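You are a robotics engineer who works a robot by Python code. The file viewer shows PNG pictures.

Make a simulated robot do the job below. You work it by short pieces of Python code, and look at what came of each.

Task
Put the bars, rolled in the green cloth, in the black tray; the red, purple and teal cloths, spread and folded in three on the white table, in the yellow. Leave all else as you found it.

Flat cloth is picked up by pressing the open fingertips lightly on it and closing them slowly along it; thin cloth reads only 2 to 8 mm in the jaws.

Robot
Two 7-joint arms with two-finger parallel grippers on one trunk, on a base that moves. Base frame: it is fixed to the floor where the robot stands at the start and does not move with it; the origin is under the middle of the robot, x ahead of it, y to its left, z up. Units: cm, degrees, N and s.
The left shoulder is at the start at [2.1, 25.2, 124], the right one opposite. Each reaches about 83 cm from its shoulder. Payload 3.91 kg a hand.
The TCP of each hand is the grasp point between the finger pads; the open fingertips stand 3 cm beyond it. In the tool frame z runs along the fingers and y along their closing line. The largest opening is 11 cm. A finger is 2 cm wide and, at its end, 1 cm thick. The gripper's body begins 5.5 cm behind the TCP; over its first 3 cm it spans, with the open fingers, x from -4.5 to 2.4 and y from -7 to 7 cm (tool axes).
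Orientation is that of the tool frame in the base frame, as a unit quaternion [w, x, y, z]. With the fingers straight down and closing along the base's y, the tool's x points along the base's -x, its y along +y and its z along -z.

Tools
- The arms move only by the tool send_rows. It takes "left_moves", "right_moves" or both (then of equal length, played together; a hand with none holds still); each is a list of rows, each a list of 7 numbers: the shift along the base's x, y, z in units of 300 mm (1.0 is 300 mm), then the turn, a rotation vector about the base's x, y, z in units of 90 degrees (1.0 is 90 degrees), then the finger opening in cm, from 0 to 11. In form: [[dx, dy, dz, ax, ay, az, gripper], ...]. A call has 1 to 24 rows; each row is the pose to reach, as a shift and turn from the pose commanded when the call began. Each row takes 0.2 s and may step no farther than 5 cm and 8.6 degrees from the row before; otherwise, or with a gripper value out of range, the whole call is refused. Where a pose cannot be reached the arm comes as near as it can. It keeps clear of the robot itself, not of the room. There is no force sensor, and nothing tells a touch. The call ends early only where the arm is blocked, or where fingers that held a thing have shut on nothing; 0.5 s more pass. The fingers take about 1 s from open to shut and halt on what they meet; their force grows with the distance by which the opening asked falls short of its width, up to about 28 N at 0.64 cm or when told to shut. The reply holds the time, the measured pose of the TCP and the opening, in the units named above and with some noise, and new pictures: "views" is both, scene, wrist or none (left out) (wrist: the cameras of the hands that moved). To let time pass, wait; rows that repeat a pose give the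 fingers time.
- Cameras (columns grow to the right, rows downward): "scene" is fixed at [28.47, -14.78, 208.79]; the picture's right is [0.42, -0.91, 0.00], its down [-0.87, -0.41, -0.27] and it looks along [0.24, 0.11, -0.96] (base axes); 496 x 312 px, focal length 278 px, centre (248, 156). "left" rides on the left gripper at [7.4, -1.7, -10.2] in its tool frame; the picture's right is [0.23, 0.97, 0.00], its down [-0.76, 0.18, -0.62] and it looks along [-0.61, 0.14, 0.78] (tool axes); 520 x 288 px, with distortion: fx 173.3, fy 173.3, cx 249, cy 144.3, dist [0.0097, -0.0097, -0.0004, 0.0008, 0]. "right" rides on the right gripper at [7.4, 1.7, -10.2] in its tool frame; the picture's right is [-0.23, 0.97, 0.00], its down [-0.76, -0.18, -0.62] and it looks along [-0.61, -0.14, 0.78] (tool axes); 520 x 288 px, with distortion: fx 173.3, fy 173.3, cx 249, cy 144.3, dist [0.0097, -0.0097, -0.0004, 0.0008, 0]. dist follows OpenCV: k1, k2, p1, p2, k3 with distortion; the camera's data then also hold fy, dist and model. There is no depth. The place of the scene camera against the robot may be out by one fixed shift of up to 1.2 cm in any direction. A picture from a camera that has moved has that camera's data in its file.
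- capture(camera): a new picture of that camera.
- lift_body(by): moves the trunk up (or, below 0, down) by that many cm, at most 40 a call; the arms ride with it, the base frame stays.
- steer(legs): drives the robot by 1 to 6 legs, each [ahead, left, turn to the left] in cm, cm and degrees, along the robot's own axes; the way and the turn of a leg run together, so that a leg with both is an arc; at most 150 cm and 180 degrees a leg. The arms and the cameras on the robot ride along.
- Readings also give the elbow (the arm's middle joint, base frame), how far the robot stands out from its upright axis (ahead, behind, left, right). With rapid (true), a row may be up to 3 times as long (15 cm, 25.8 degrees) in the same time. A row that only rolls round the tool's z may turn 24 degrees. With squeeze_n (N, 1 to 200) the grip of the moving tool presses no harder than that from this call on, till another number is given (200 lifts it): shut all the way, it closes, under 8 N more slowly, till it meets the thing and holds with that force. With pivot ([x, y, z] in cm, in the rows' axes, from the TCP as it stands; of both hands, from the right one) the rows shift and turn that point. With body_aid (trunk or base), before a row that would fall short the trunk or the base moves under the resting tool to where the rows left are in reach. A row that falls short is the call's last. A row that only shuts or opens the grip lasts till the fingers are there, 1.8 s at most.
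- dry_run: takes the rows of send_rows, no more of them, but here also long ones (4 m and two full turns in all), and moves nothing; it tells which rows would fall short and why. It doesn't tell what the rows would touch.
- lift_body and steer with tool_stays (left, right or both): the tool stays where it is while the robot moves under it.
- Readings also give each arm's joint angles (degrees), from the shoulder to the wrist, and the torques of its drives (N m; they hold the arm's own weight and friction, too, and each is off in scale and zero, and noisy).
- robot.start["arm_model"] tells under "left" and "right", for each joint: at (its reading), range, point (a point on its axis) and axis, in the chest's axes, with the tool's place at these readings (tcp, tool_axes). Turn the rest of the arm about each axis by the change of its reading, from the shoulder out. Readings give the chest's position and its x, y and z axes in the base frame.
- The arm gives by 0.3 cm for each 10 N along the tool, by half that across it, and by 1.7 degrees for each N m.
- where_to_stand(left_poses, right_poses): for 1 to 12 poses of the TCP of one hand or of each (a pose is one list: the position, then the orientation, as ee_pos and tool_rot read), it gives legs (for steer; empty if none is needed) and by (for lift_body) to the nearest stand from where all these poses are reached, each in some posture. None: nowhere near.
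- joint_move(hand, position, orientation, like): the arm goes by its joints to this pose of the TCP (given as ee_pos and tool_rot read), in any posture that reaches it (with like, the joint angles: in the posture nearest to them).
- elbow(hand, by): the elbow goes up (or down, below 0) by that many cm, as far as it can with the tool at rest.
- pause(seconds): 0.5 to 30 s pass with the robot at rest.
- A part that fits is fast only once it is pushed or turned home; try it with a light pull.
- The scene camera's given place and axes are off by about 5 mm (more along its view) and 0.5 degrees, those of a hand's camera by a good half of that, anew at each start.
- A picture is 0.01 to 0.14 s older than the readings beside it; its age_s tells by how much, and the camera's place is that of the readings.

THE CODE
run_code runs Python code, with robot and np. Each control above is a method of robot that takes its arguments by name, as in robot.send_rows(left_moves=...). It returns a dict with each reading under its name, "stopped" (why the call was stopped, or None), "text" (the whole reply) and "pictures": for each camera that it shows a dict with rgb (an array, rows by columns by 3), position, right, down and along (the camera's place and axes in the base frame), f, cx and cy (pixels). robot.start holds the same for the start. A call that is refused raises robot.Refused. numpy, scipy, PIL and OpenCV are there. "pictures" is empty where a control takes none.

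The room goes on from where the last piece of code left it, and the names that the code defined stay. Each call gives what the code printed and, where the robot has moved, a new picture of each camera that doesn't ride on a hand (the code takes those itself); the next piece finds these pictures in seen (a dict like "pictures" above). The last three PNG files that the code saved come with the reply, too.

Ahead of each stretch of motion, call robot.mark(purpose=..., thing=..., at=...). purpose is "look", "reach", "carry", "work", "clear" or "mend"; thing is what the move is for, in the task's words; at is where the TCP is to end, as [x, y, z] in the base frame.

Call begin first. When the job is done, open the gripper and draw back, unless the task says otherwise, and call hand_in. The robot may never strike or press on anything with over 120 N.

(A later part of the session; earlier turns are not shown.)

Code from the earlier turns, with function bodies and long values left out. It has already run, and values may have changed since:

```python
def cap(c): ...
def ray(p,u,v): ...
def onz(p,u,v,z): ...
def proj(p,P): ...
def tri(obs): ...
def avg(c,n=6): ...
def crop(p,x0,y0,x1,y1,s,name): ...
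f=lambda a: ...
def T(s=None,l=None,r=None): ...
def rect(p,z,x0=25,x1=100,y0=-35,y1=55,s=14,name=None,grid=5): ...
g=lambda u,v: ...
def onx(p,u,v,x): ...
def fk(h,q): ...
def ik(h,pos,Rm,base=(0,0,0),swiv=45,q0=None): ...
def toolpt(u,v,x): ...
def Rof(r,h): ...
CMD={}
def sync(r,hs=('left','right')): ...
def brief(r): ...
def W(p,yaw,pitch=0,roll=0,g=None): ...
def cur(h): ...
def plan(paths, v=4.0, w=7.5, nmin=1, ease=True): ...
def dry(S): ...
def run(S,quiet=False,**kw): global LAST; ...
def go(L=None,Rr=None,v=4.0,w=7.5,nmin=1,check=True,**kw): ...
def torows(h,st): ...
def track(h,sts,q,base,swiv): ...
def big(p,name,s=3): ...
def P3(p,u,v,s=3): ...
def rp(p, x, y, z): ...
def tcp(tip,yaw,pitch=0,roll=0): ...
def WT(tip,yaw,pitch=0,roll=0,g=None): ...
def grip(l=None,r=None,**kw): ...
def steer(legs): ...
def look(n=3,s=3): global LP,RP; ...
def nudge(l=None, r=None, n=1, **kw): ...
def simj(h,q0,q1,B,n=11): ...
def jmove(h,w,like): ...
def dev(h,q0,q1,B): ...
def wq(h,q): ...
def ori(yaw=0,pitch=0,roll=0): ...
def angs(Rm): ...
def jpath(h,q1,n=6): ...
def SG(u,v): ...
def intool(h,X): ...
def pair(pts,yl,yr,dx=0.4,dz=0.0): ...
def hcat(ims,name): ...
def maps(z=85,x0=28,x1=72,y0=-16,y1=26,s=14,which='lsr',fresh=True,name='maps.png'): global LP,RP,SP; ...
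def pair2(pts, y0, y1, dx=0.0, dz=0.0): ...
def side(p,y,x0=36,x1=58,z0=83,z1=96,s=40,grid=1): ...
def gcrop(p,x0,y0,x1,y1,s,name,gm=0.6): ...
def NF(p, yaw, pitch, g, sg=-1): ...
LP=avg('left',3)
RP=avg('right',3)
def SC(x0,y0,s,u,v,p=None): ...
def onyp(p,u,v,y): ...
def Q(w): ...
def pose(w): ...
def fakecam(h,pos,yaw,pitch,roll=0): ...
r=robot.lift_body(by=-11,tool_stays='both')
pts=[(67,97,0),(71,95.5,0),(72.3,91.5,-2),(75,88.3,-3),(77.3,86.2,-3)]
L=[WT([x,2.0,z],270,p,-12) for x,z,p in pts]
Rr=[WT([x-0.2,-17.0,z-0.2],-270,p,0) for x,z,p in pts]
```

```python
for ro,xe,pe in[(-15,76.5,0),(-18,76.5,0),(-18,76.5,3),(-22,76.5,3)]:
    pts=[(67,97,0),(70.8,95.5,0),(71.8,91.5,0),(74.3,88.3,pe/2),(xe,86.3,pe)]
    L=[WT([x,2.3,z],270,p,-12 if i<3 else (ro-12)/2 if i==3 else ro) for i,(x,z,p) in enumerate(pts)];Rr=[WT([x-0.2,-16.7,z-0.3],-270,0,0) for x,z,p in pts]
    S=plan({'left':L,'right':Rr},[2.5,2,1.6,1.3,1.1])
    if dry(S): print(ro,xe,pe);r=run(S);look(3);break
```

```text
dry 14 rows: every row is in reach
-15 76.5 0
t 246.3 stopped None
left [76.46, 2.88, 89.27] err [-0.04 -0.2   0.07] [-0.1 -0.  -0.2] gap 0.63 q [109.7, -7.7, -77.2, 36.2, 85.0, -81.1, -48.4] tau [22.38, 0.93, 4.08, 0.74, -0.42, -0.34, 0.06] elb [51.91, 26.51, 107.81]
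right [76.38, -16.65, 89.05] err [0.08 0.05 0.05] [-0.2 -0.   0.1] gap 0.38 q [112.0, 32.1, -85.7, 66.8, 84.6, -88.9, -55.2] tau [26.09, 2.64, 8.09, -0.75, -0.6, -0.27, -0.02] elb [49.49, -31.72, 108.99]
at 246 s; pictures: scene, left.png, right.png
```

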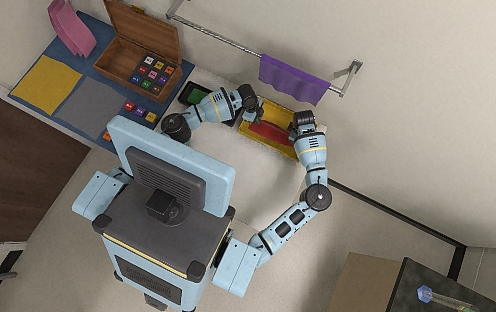

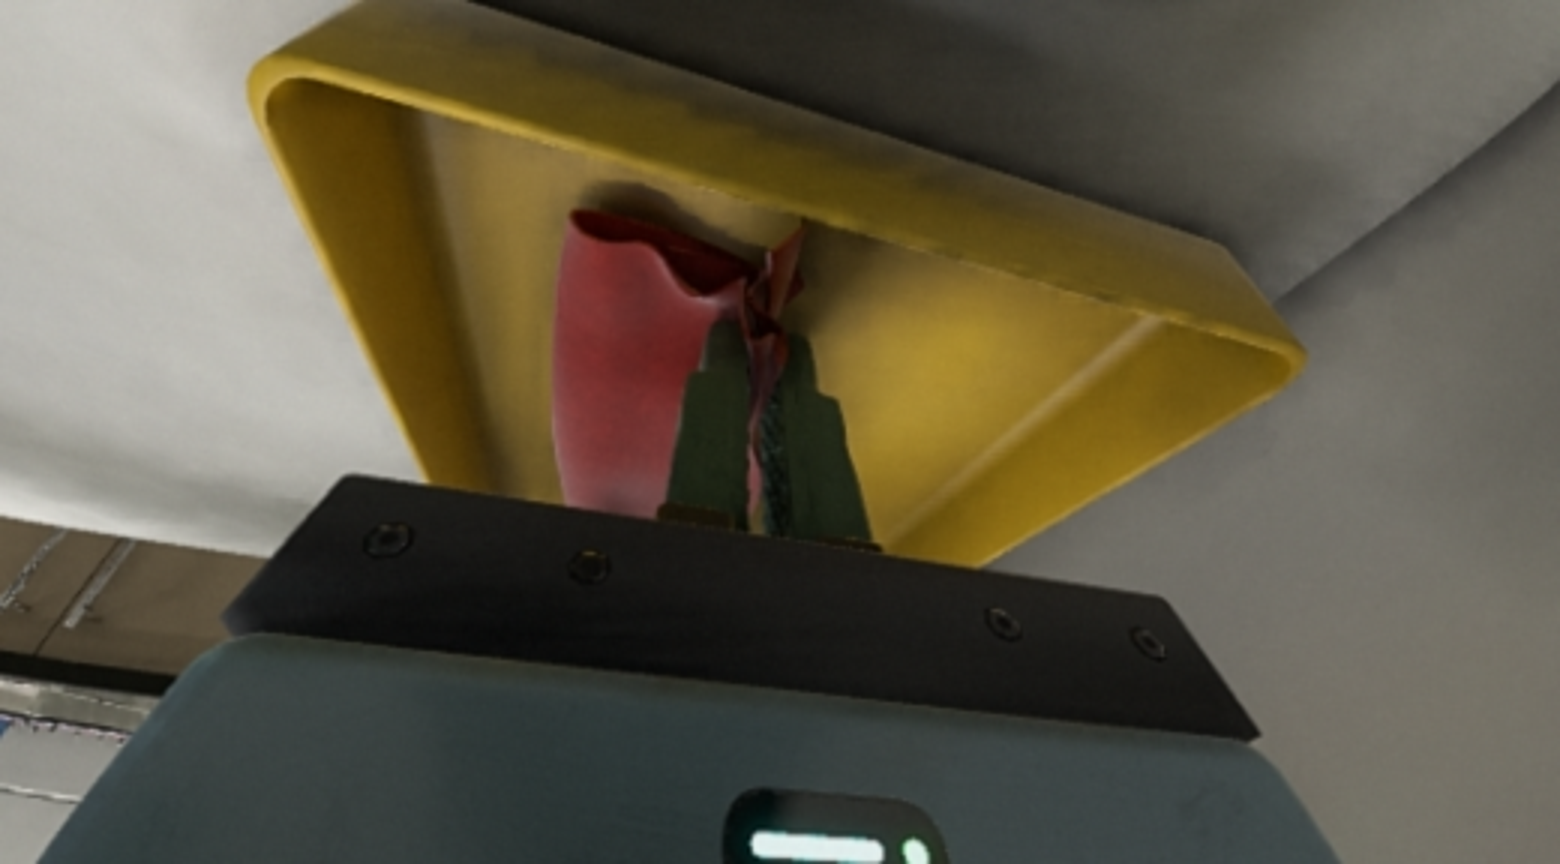

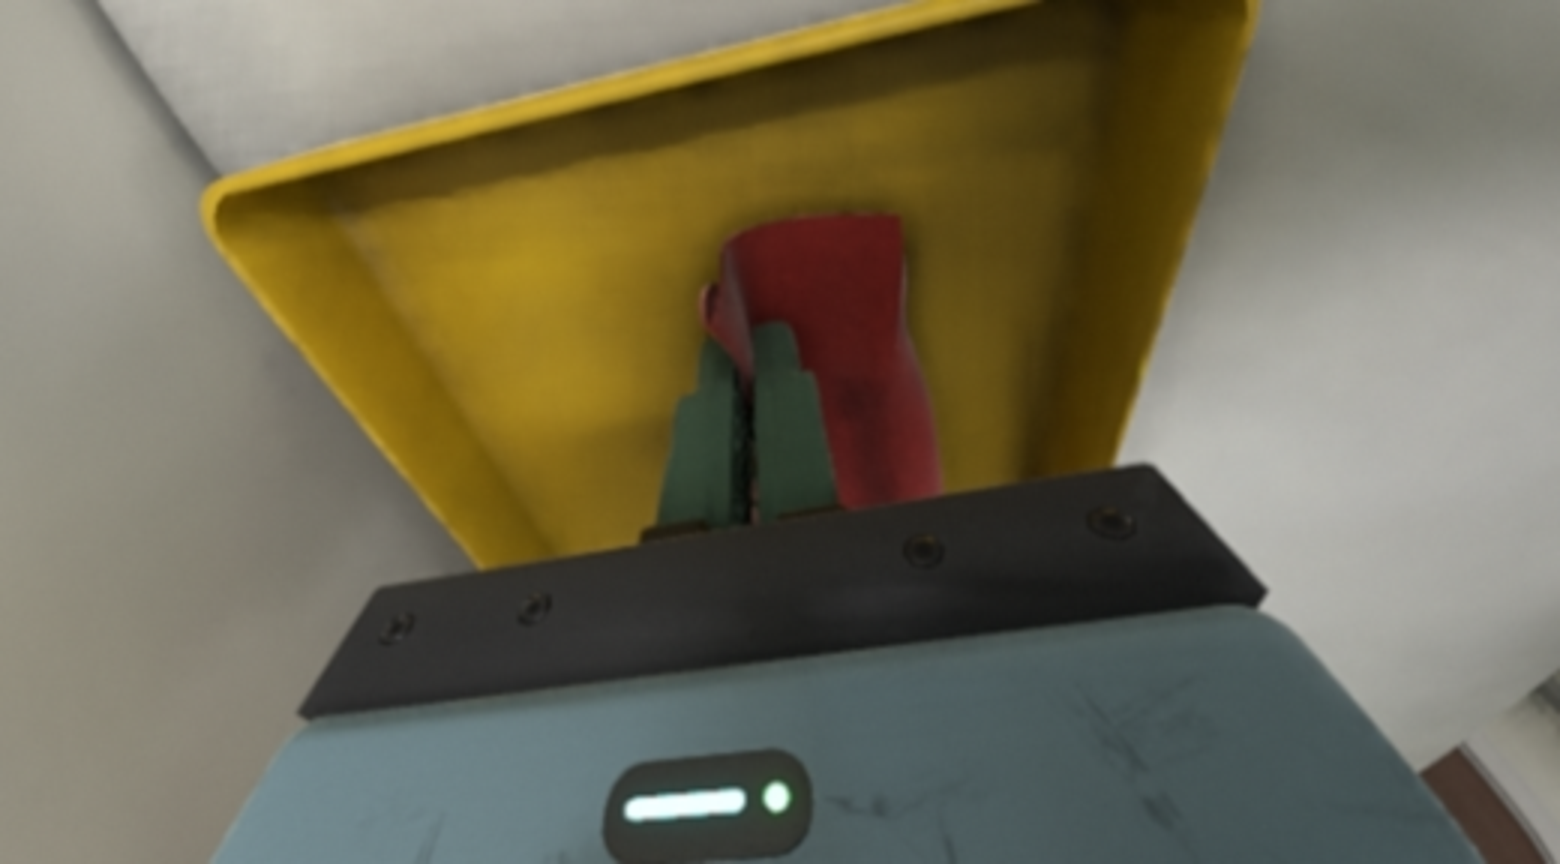

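```python
robot.mark(purpose="clear",thing="red cloth",at=[77,2.9,90])
r=go(L=[WT([77.0,2.3,86.6],270,1,-16,3.5),WT([77.3,2.3,87.0],270,3,-16,8)],Rr=[WT([77.2,-16.7,86.3],-270,0,0,3.5),WT([77.8,-16.7,86.7],-270,0,0,8)],v=1)
look(3)
```

```text
dry 4 rows: every row is in reach
t 247.6 stopped None
left [77.18, 3.09, 89.88] err [ 0.03 -0.04  0.  ] [ 0.1 -0.1 -0.1] gap 8.05 q [109.7, -5.8, -77.2, 39.8, 83.6, -78.9, -47.2] tau [22.0, -1.27, 5.41, 1.27, 0.18, 0.05, 0.0] elb [52.1, 27.6, 107.81]
right [77.91, -16.71, 89.71] err [ 0.11 -0.01  0.01] [-0.2  0.1  0.2] gap 7.94 q [112.7, 29.2, -85.3, 60.8, 84.7, -89.6, -58.4] tau [25.7, 1.39, 8.17, 0.63, -0.1, 0.16, 0.12] elb [50.21, -30.21, 109.29]
at 248 s; pictures: scene, left.png, right.png
```

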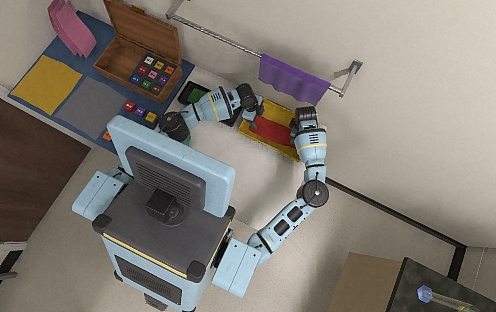

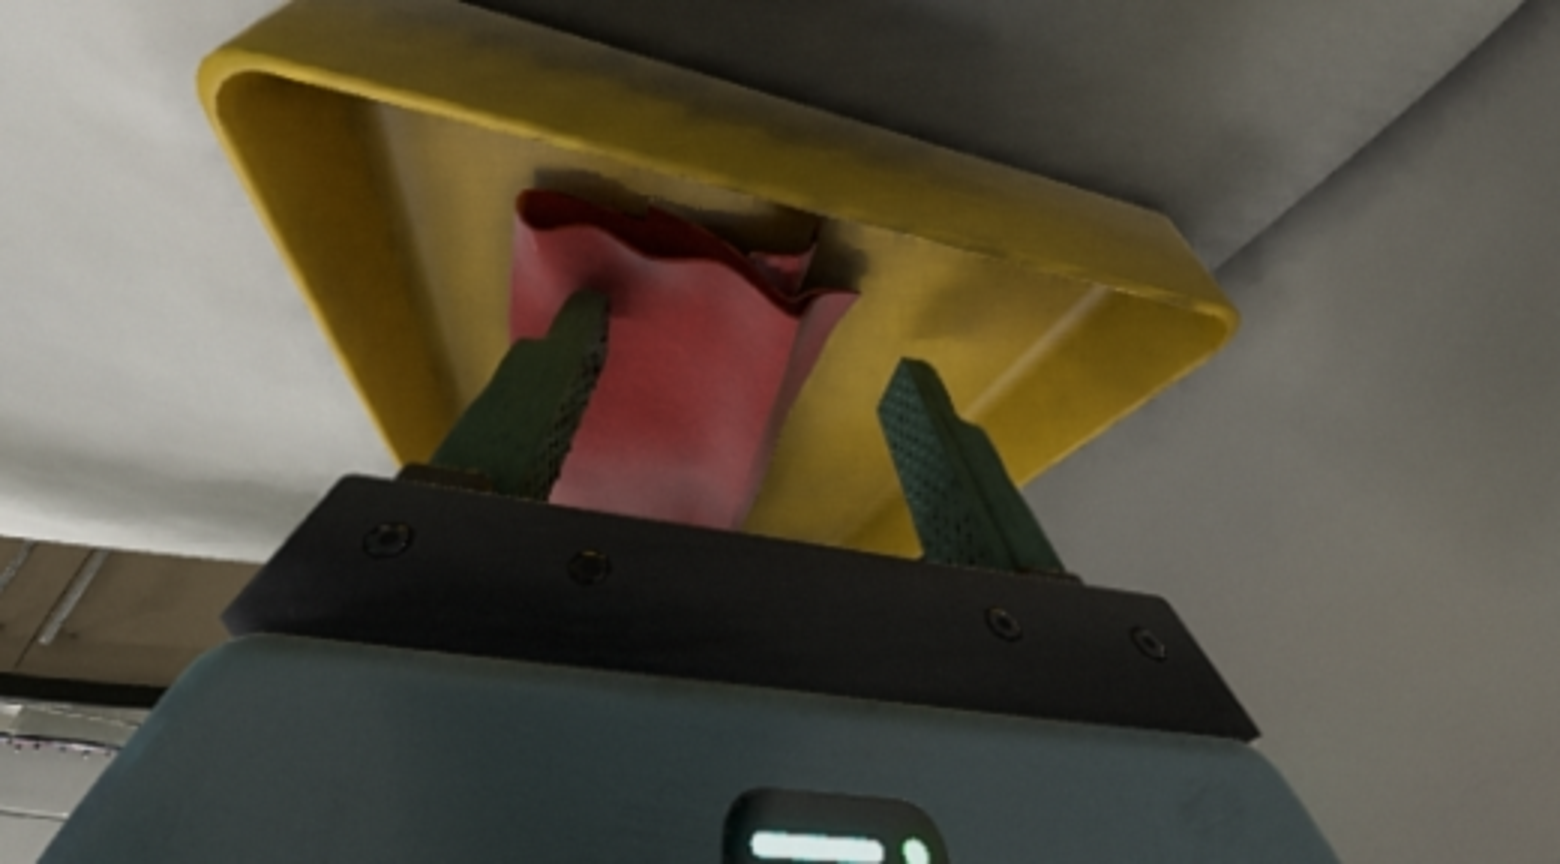

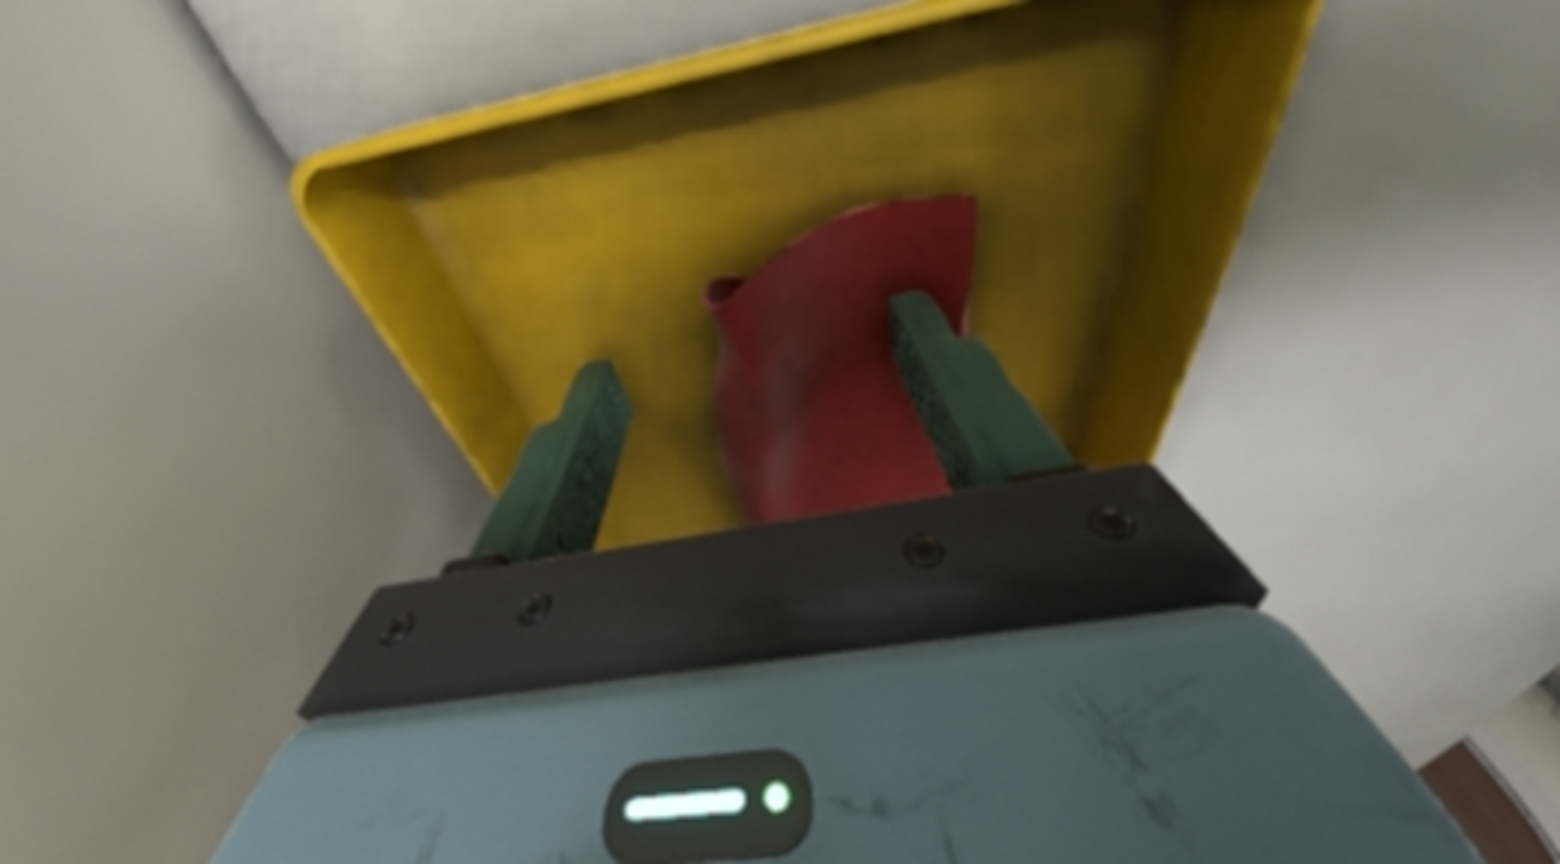

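```python
maps(85.8,64,90,-26,12,s=16)
hcat([side(LP,4.8,68,86,83,93,s=48),side(RP,-19.5,68,86,83,93,s=48)],'side.png')
hcat([gcrop(LP,160,50,300,180,6,None),gcrop(RP,210,50,340,180,6,None)],'c.png')
```

```text
at 248 s; pictures: maps.png, side.png, c.png
```

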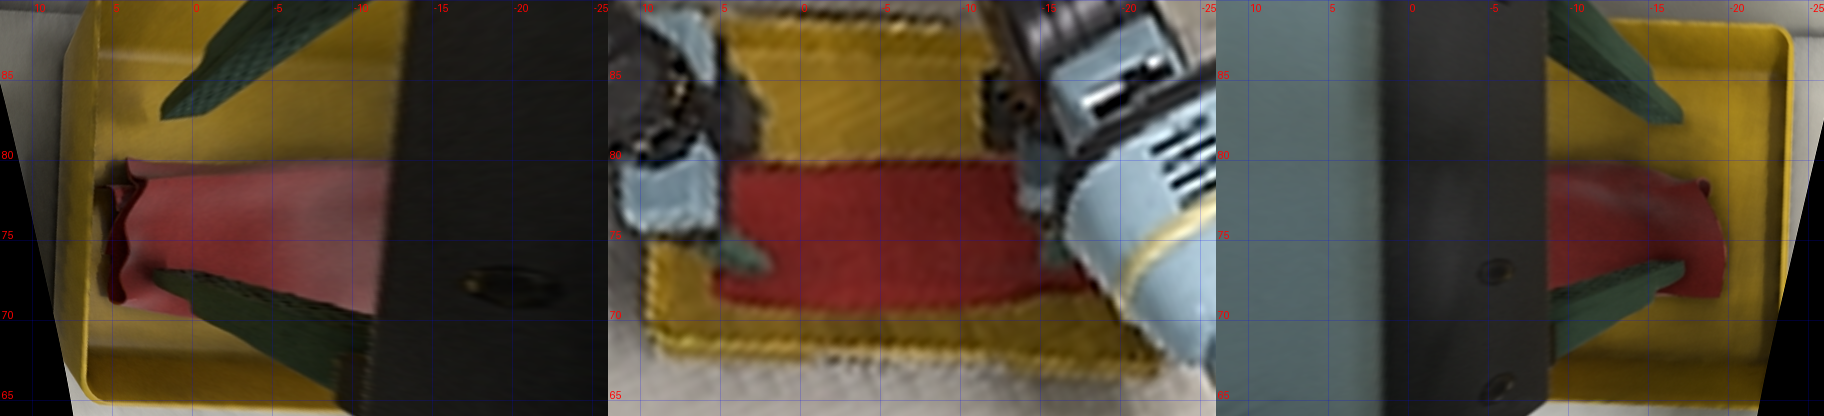

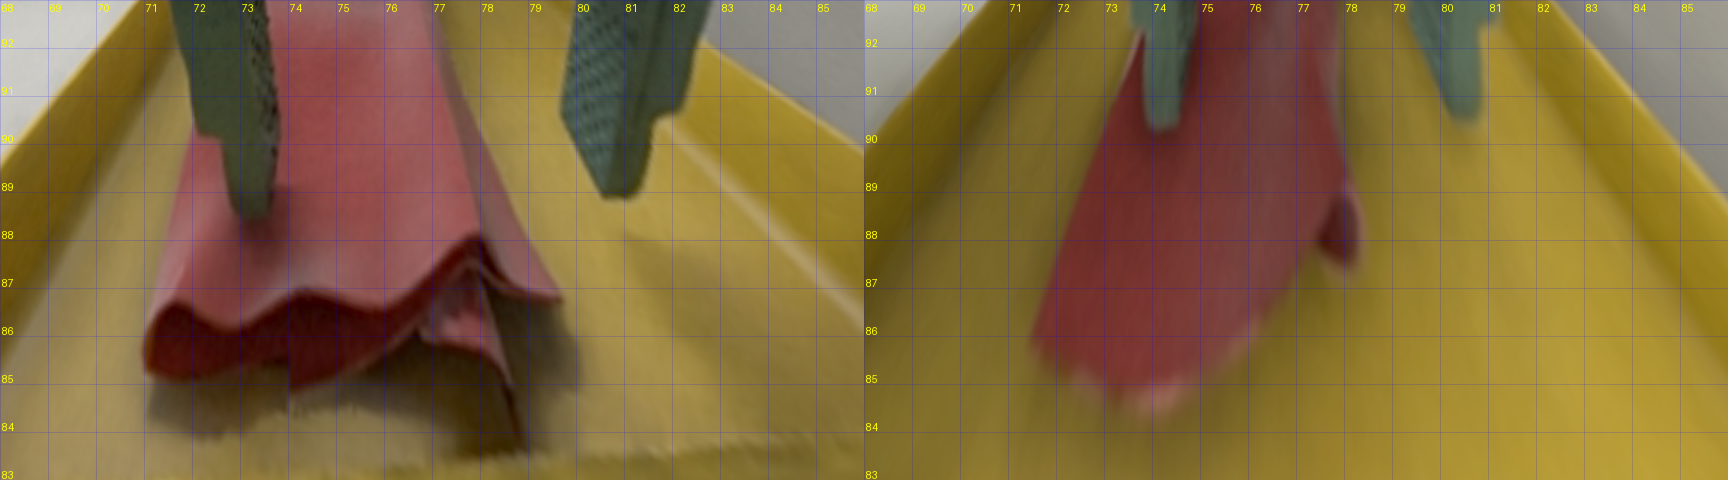

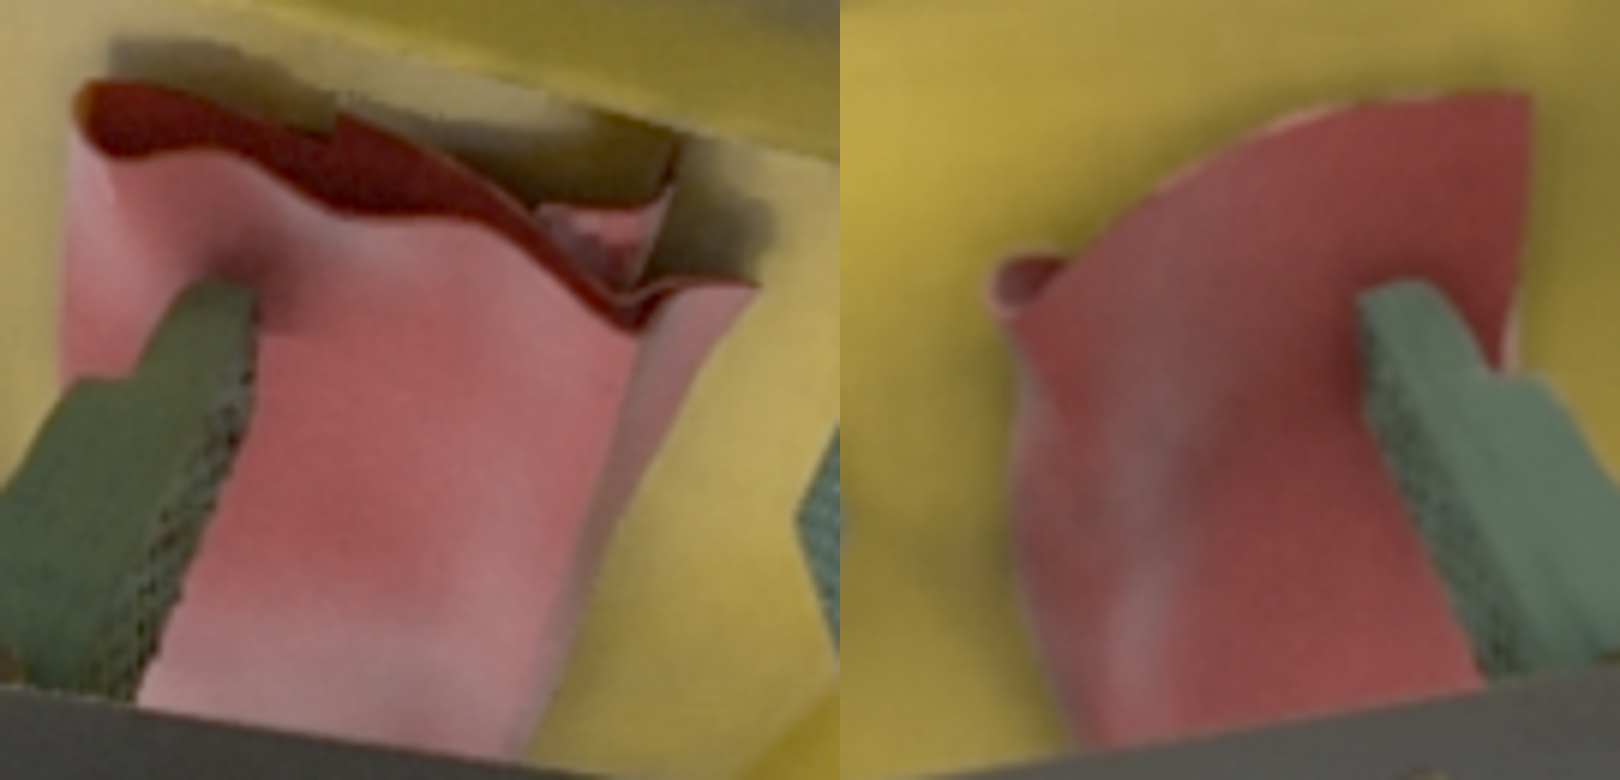

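```python
robot.mark(purpose="work",thing="red cloth",at=[76,3,89])
def NFr(p,yaw,pitch,roll,g,sg=-1):
    a=np.radians(pitch);u=np.array([np.cos(a),0,np.sin(a)])
    return WT(np.array(p,float)-sg*g/2*u,yaw,pitch,roll,g)
r=go(L=[NFr([74.2,2.0,86.6],270,7,-13,8),NFr([74.2,2.0,85.85],270,7,-12,8)],Rr=[NFr([74.4,-16.9,86.4],-270,7,0,8),NFr([74.4,-16.9,85.5],-270,7,0,8)],v=0.6)
look(3)
```

```text
dry 3 rows: every row is in reach
t 248.8 stopped None
left [77.85, 2.64, 89.28] err [0.04 0.02 0.03] [ 0.1  0.1 -0.1] gap 8.05 q [110.5, -8.0, -79.6, 38.4, 79.8, -77.7, -45.9] tau [21.16, -0.99, 4.96, 1.32, 0.12, -0.02, -0.01] elb [51.9, 26.31, 107.9]
right [78.05, -16.88, 88.99] err [0.05 0.02 0.02] [-0.1  0.1 -0. ] gap 7.94 q [112.7, 33.5, -87.1, 69.1, 81.6, -82.6, -53.8] tau [23.58, 0.87, 8.52, 0.15, -0.07, 0.28, 0.02] elb [49.19, -32.4, 109.09]
at 249 s; pictures: scene, left.png, right.png
```

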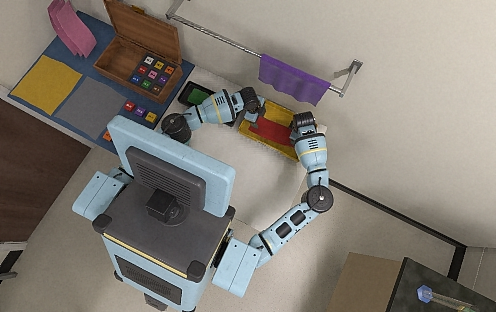

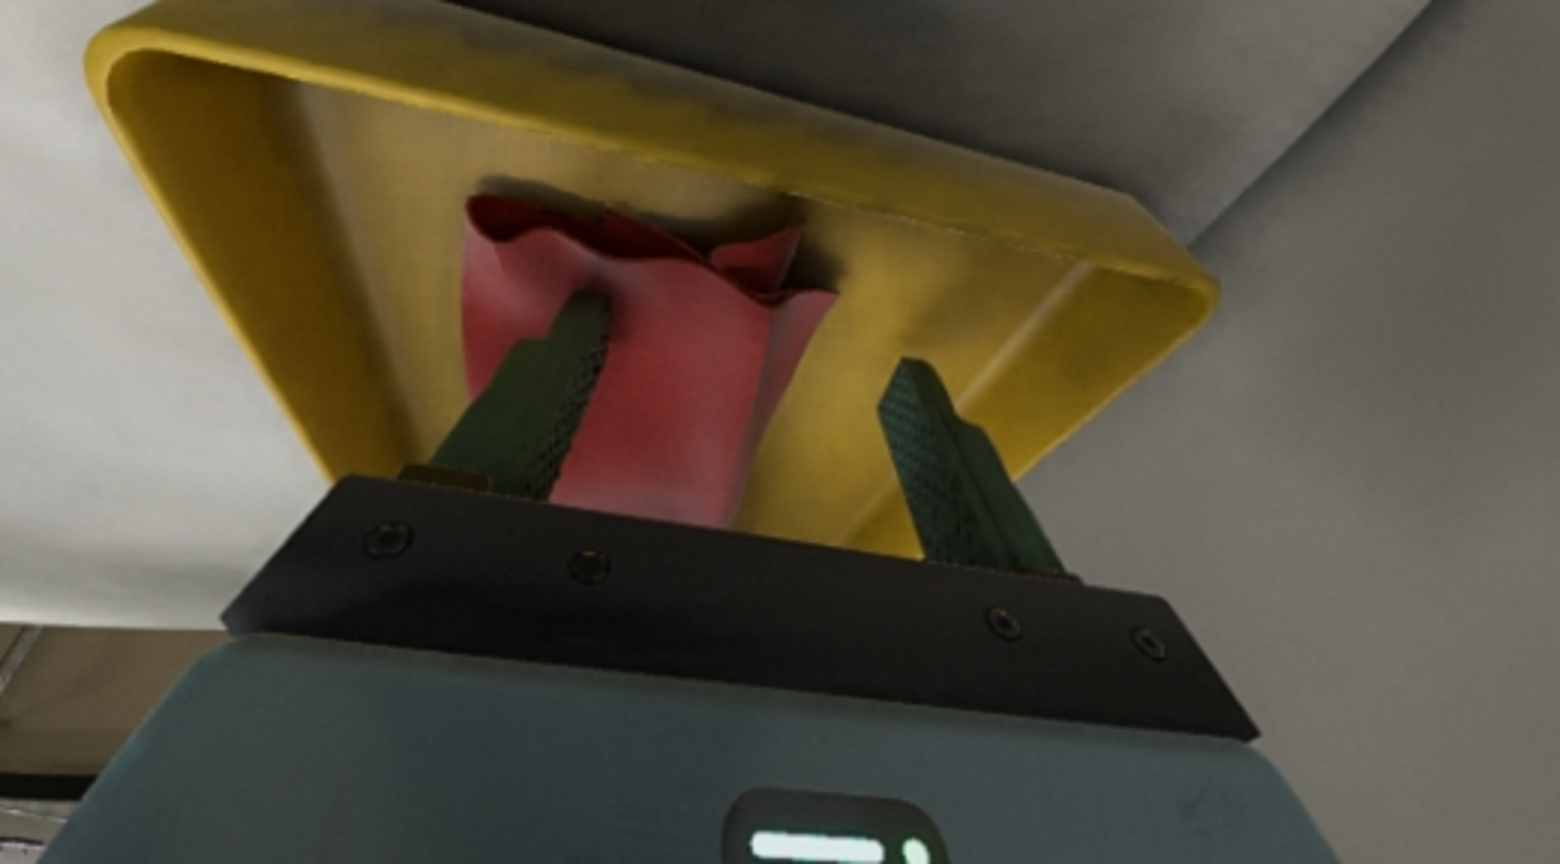

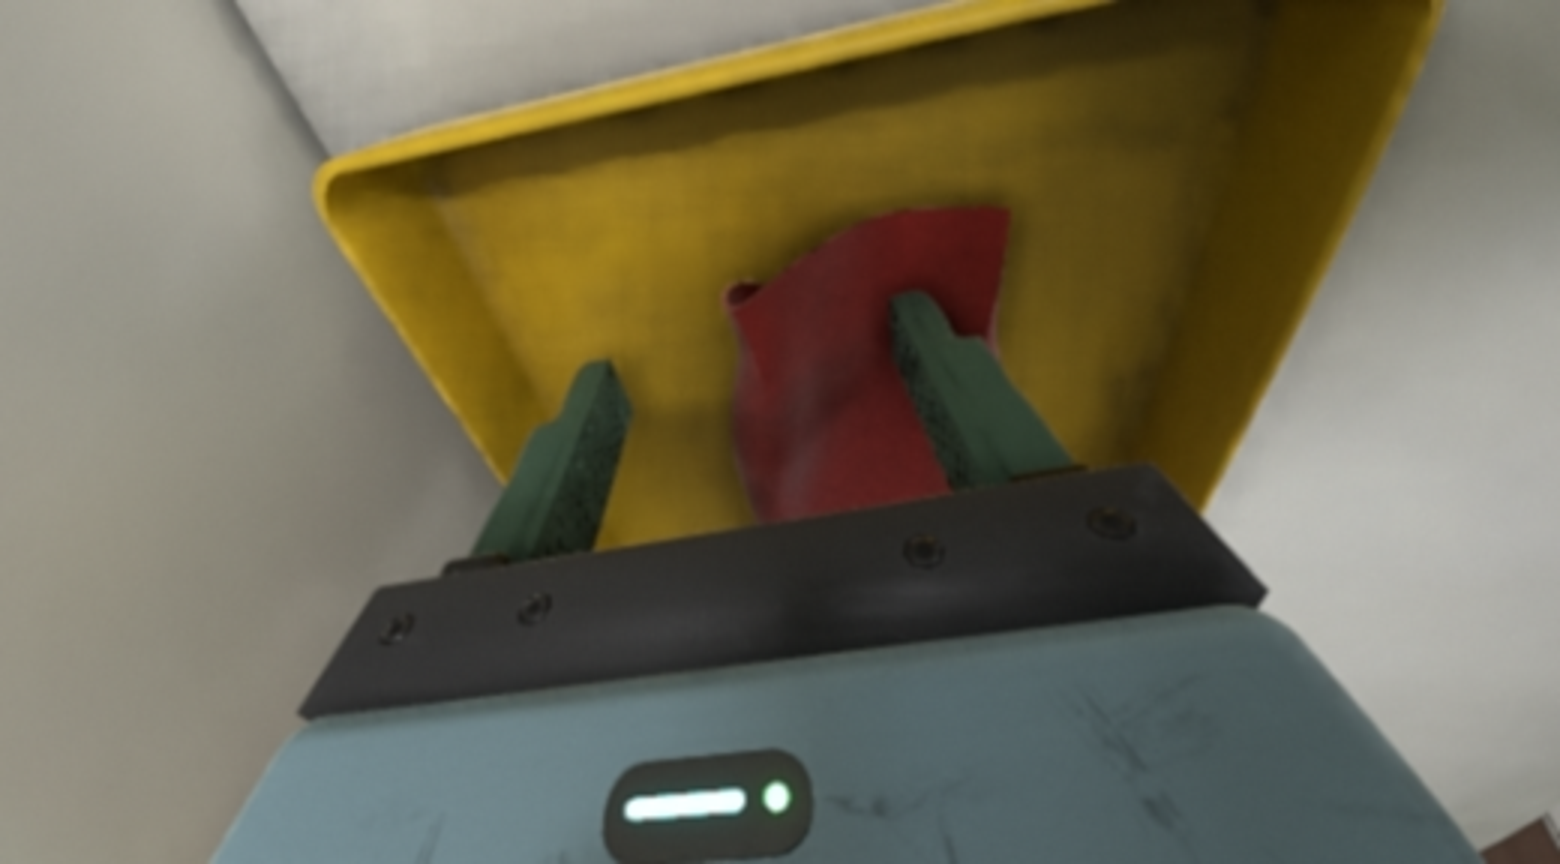

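```python
r=nudge(l=(-2.2,0,-0.1),r=(-2.6,0,-0.1),n=5)
look(3)
maps(85.8,64,90,-26,12,s=16)
```

```text
t 250.2 stopped None
left [75.63, 2.69, 89.21] err [0.02 0.07 0.06] [0.1 0.2 0.1] gap 8.01 q [110.0, -3.1, -82.1, 50.2, 80.3, -77.5, -38.7] tau [19.97, -1.34, 5.41, 1.0, 0.09, -0.1, -0.02] elb [52.29, 29.1, 107.71]
right [75.48, -16.86, 88.97] err [0.08 0.04 0.1 ] [-0.1  0.3 -0. ] gap 7.94 q [111.9, 37.5, -87.0, 77.6, 80.8, -83.0, -49.3] tau [21.95, 1.17, 8.29, 0.02, 0.0, 0.05, 0.04] elb [47.89, -34.5, 109.1]
at 250 s; pictures: scene, left.png, right.png, maps.png
```

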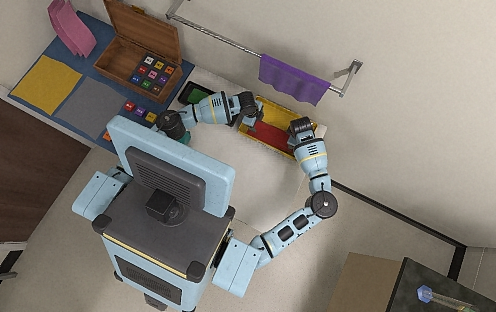

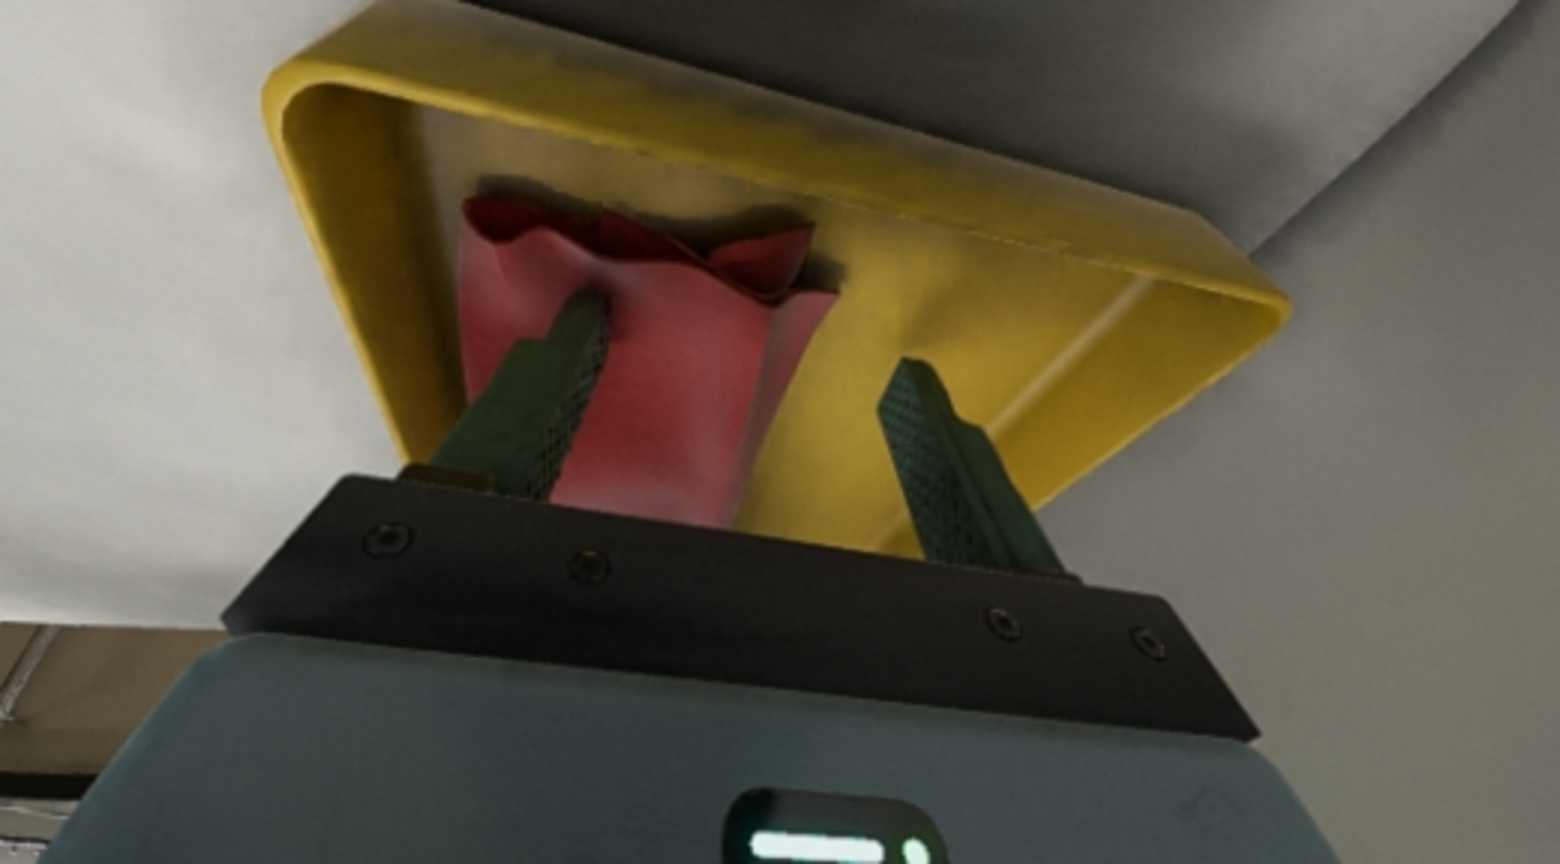

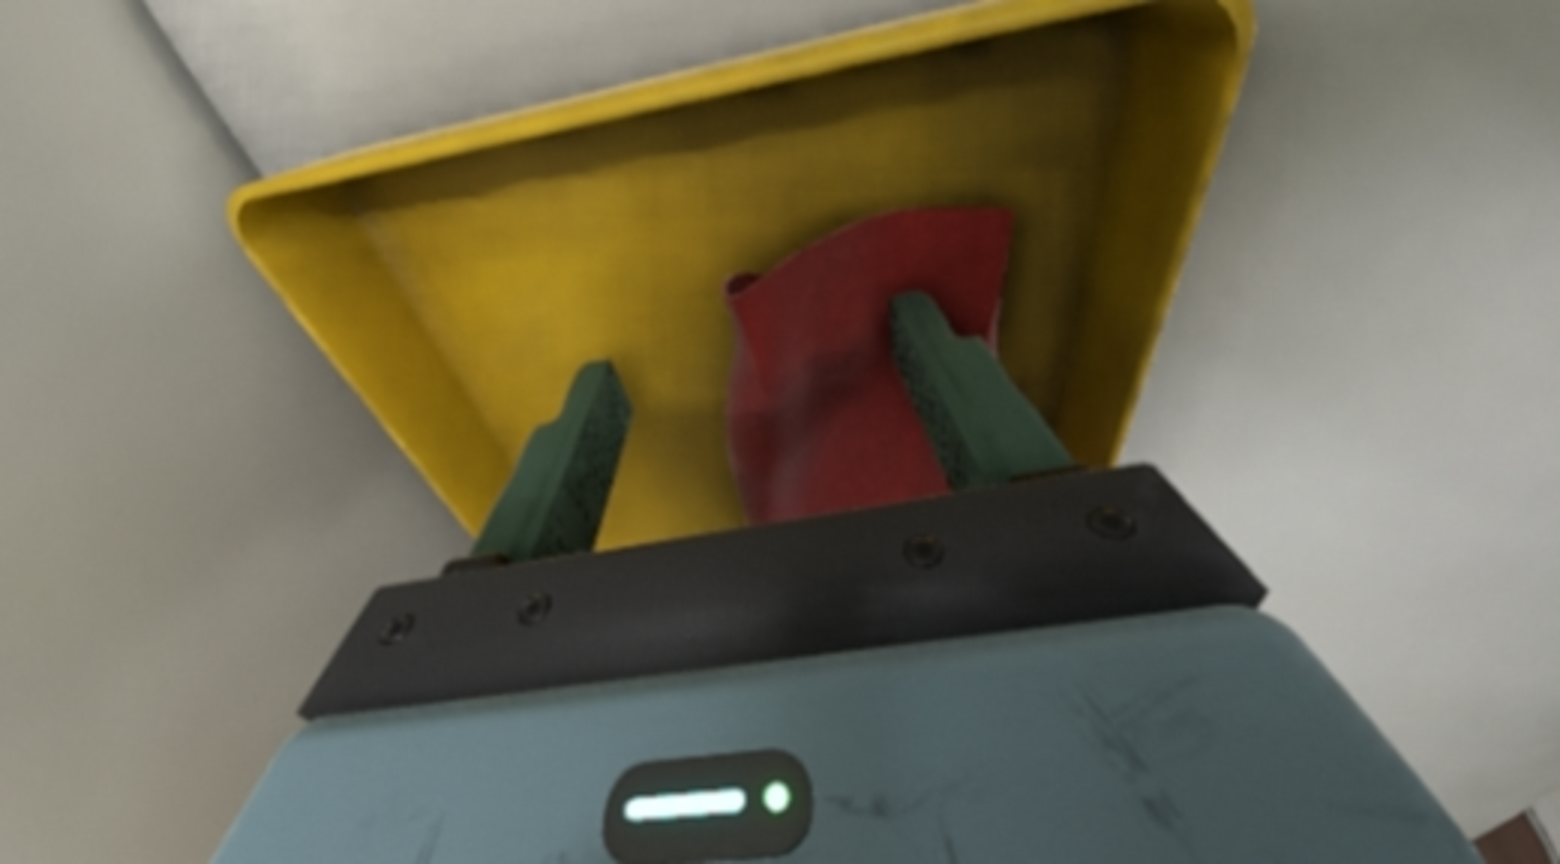

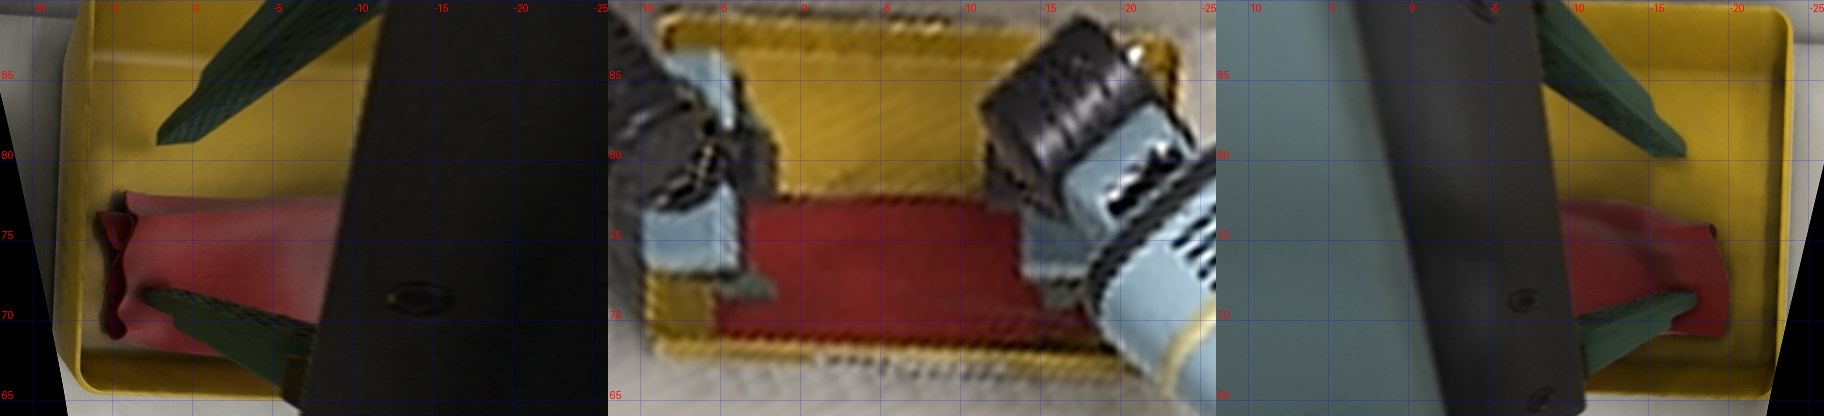

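```python
robot.mark(purpose="clear",thing="red cloth",at=[68,4,107])
r=go(L=[WT([75.8,2.2,90],270,9,-12,7),WT([70,3,95],270,35,-12,3)],Rr=[WT([75.6,-16.9,89.7],-270,9,0,7),WT([70,-17,95],-270,35,0,3)],v=2.5)
robot.mark(purpose="reach",thing="purple cloth",at=[73,4,111])
r=robot.lift_body(by=11);LAST=r
for h in CMD:
    print(h,np.array(r[h+'_ee_pos'])-CMD[h][0]);CMD[h]=(np.array(r[h+'_ee_pos'],float),CMD[h][1])
brief(r);print(r['chest position'],r['chest axes'],r['trunk travel left (down, up)'])
look(3);SP=avg('scene',3);gcrop(SP,230,40,350,170,8,'s.png',0.8)
```

```text
dry 8 rows: every row is in reach
t 252.3 stopped None
left [68.37, 3.65, 97.44] err [0.05 0.03 0.04] [-0.2 -0.2  0.2] gap 3.04 q [117.7, 12.4, -88.2, 98.9, 55.4, -77.2, -3.9] tau [18.46, -0.82, 8.89, -0.56, -0.39, 0.13, -0.04] elb [52.6, 37.99, 111.7]
right [68.34, -16.94, 97.43] err [ 0.06  0.06 -0.03] [-0.2  0.  -0.2] gap 3.04 q [115.9, 56.6, -85.2, 119.1, 58.6, -77.6, -24.5] tau [17.63, 1.44, 9.57, 0.16, -0.47, 0.34, 0.09] elb [40.71, -42.8, 111.3]
left [ 0.08312725 -0.05373507 10.84624518]
right [ 0.21072931 -0.04       10.87254387]
t 254.2 stopped None
left [68.4, 3.57, 108.25] err [0. 0. 0.] [-0.   0.2  0. ] gap 3.04 q [87.6, 8.3, -72.4, 88.1, 45.1, -82.5, -20.3] tau [19.61, -1.55, 7.71, 1.41, -0.38, 0.28, -0.05] elb [47.31, 35.81, 116.6]
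right [68.49, -17.04, 108.33] err [0. 0. 0.] [-0.1  0.   0.1] gap 3.04 q [81.0, 48.7, -62.8, 108.3, 51.5, -83.7, -36.8] tau [19.24, 2.28, 9.29, 1.7, -0.41, 0.25, 0.0] elb [38.11, -39.91, 116.68]
[13.08, 8.39, 124.53] [[0.9774, 0.0052, -0.2114], [-0.0053, 1.0, 0.0002], [0.2114, 0.0009, 0.9774]] [-49.4, 2.1]
at 254 s; pictures: scene, left.png, right.png, s.png
```

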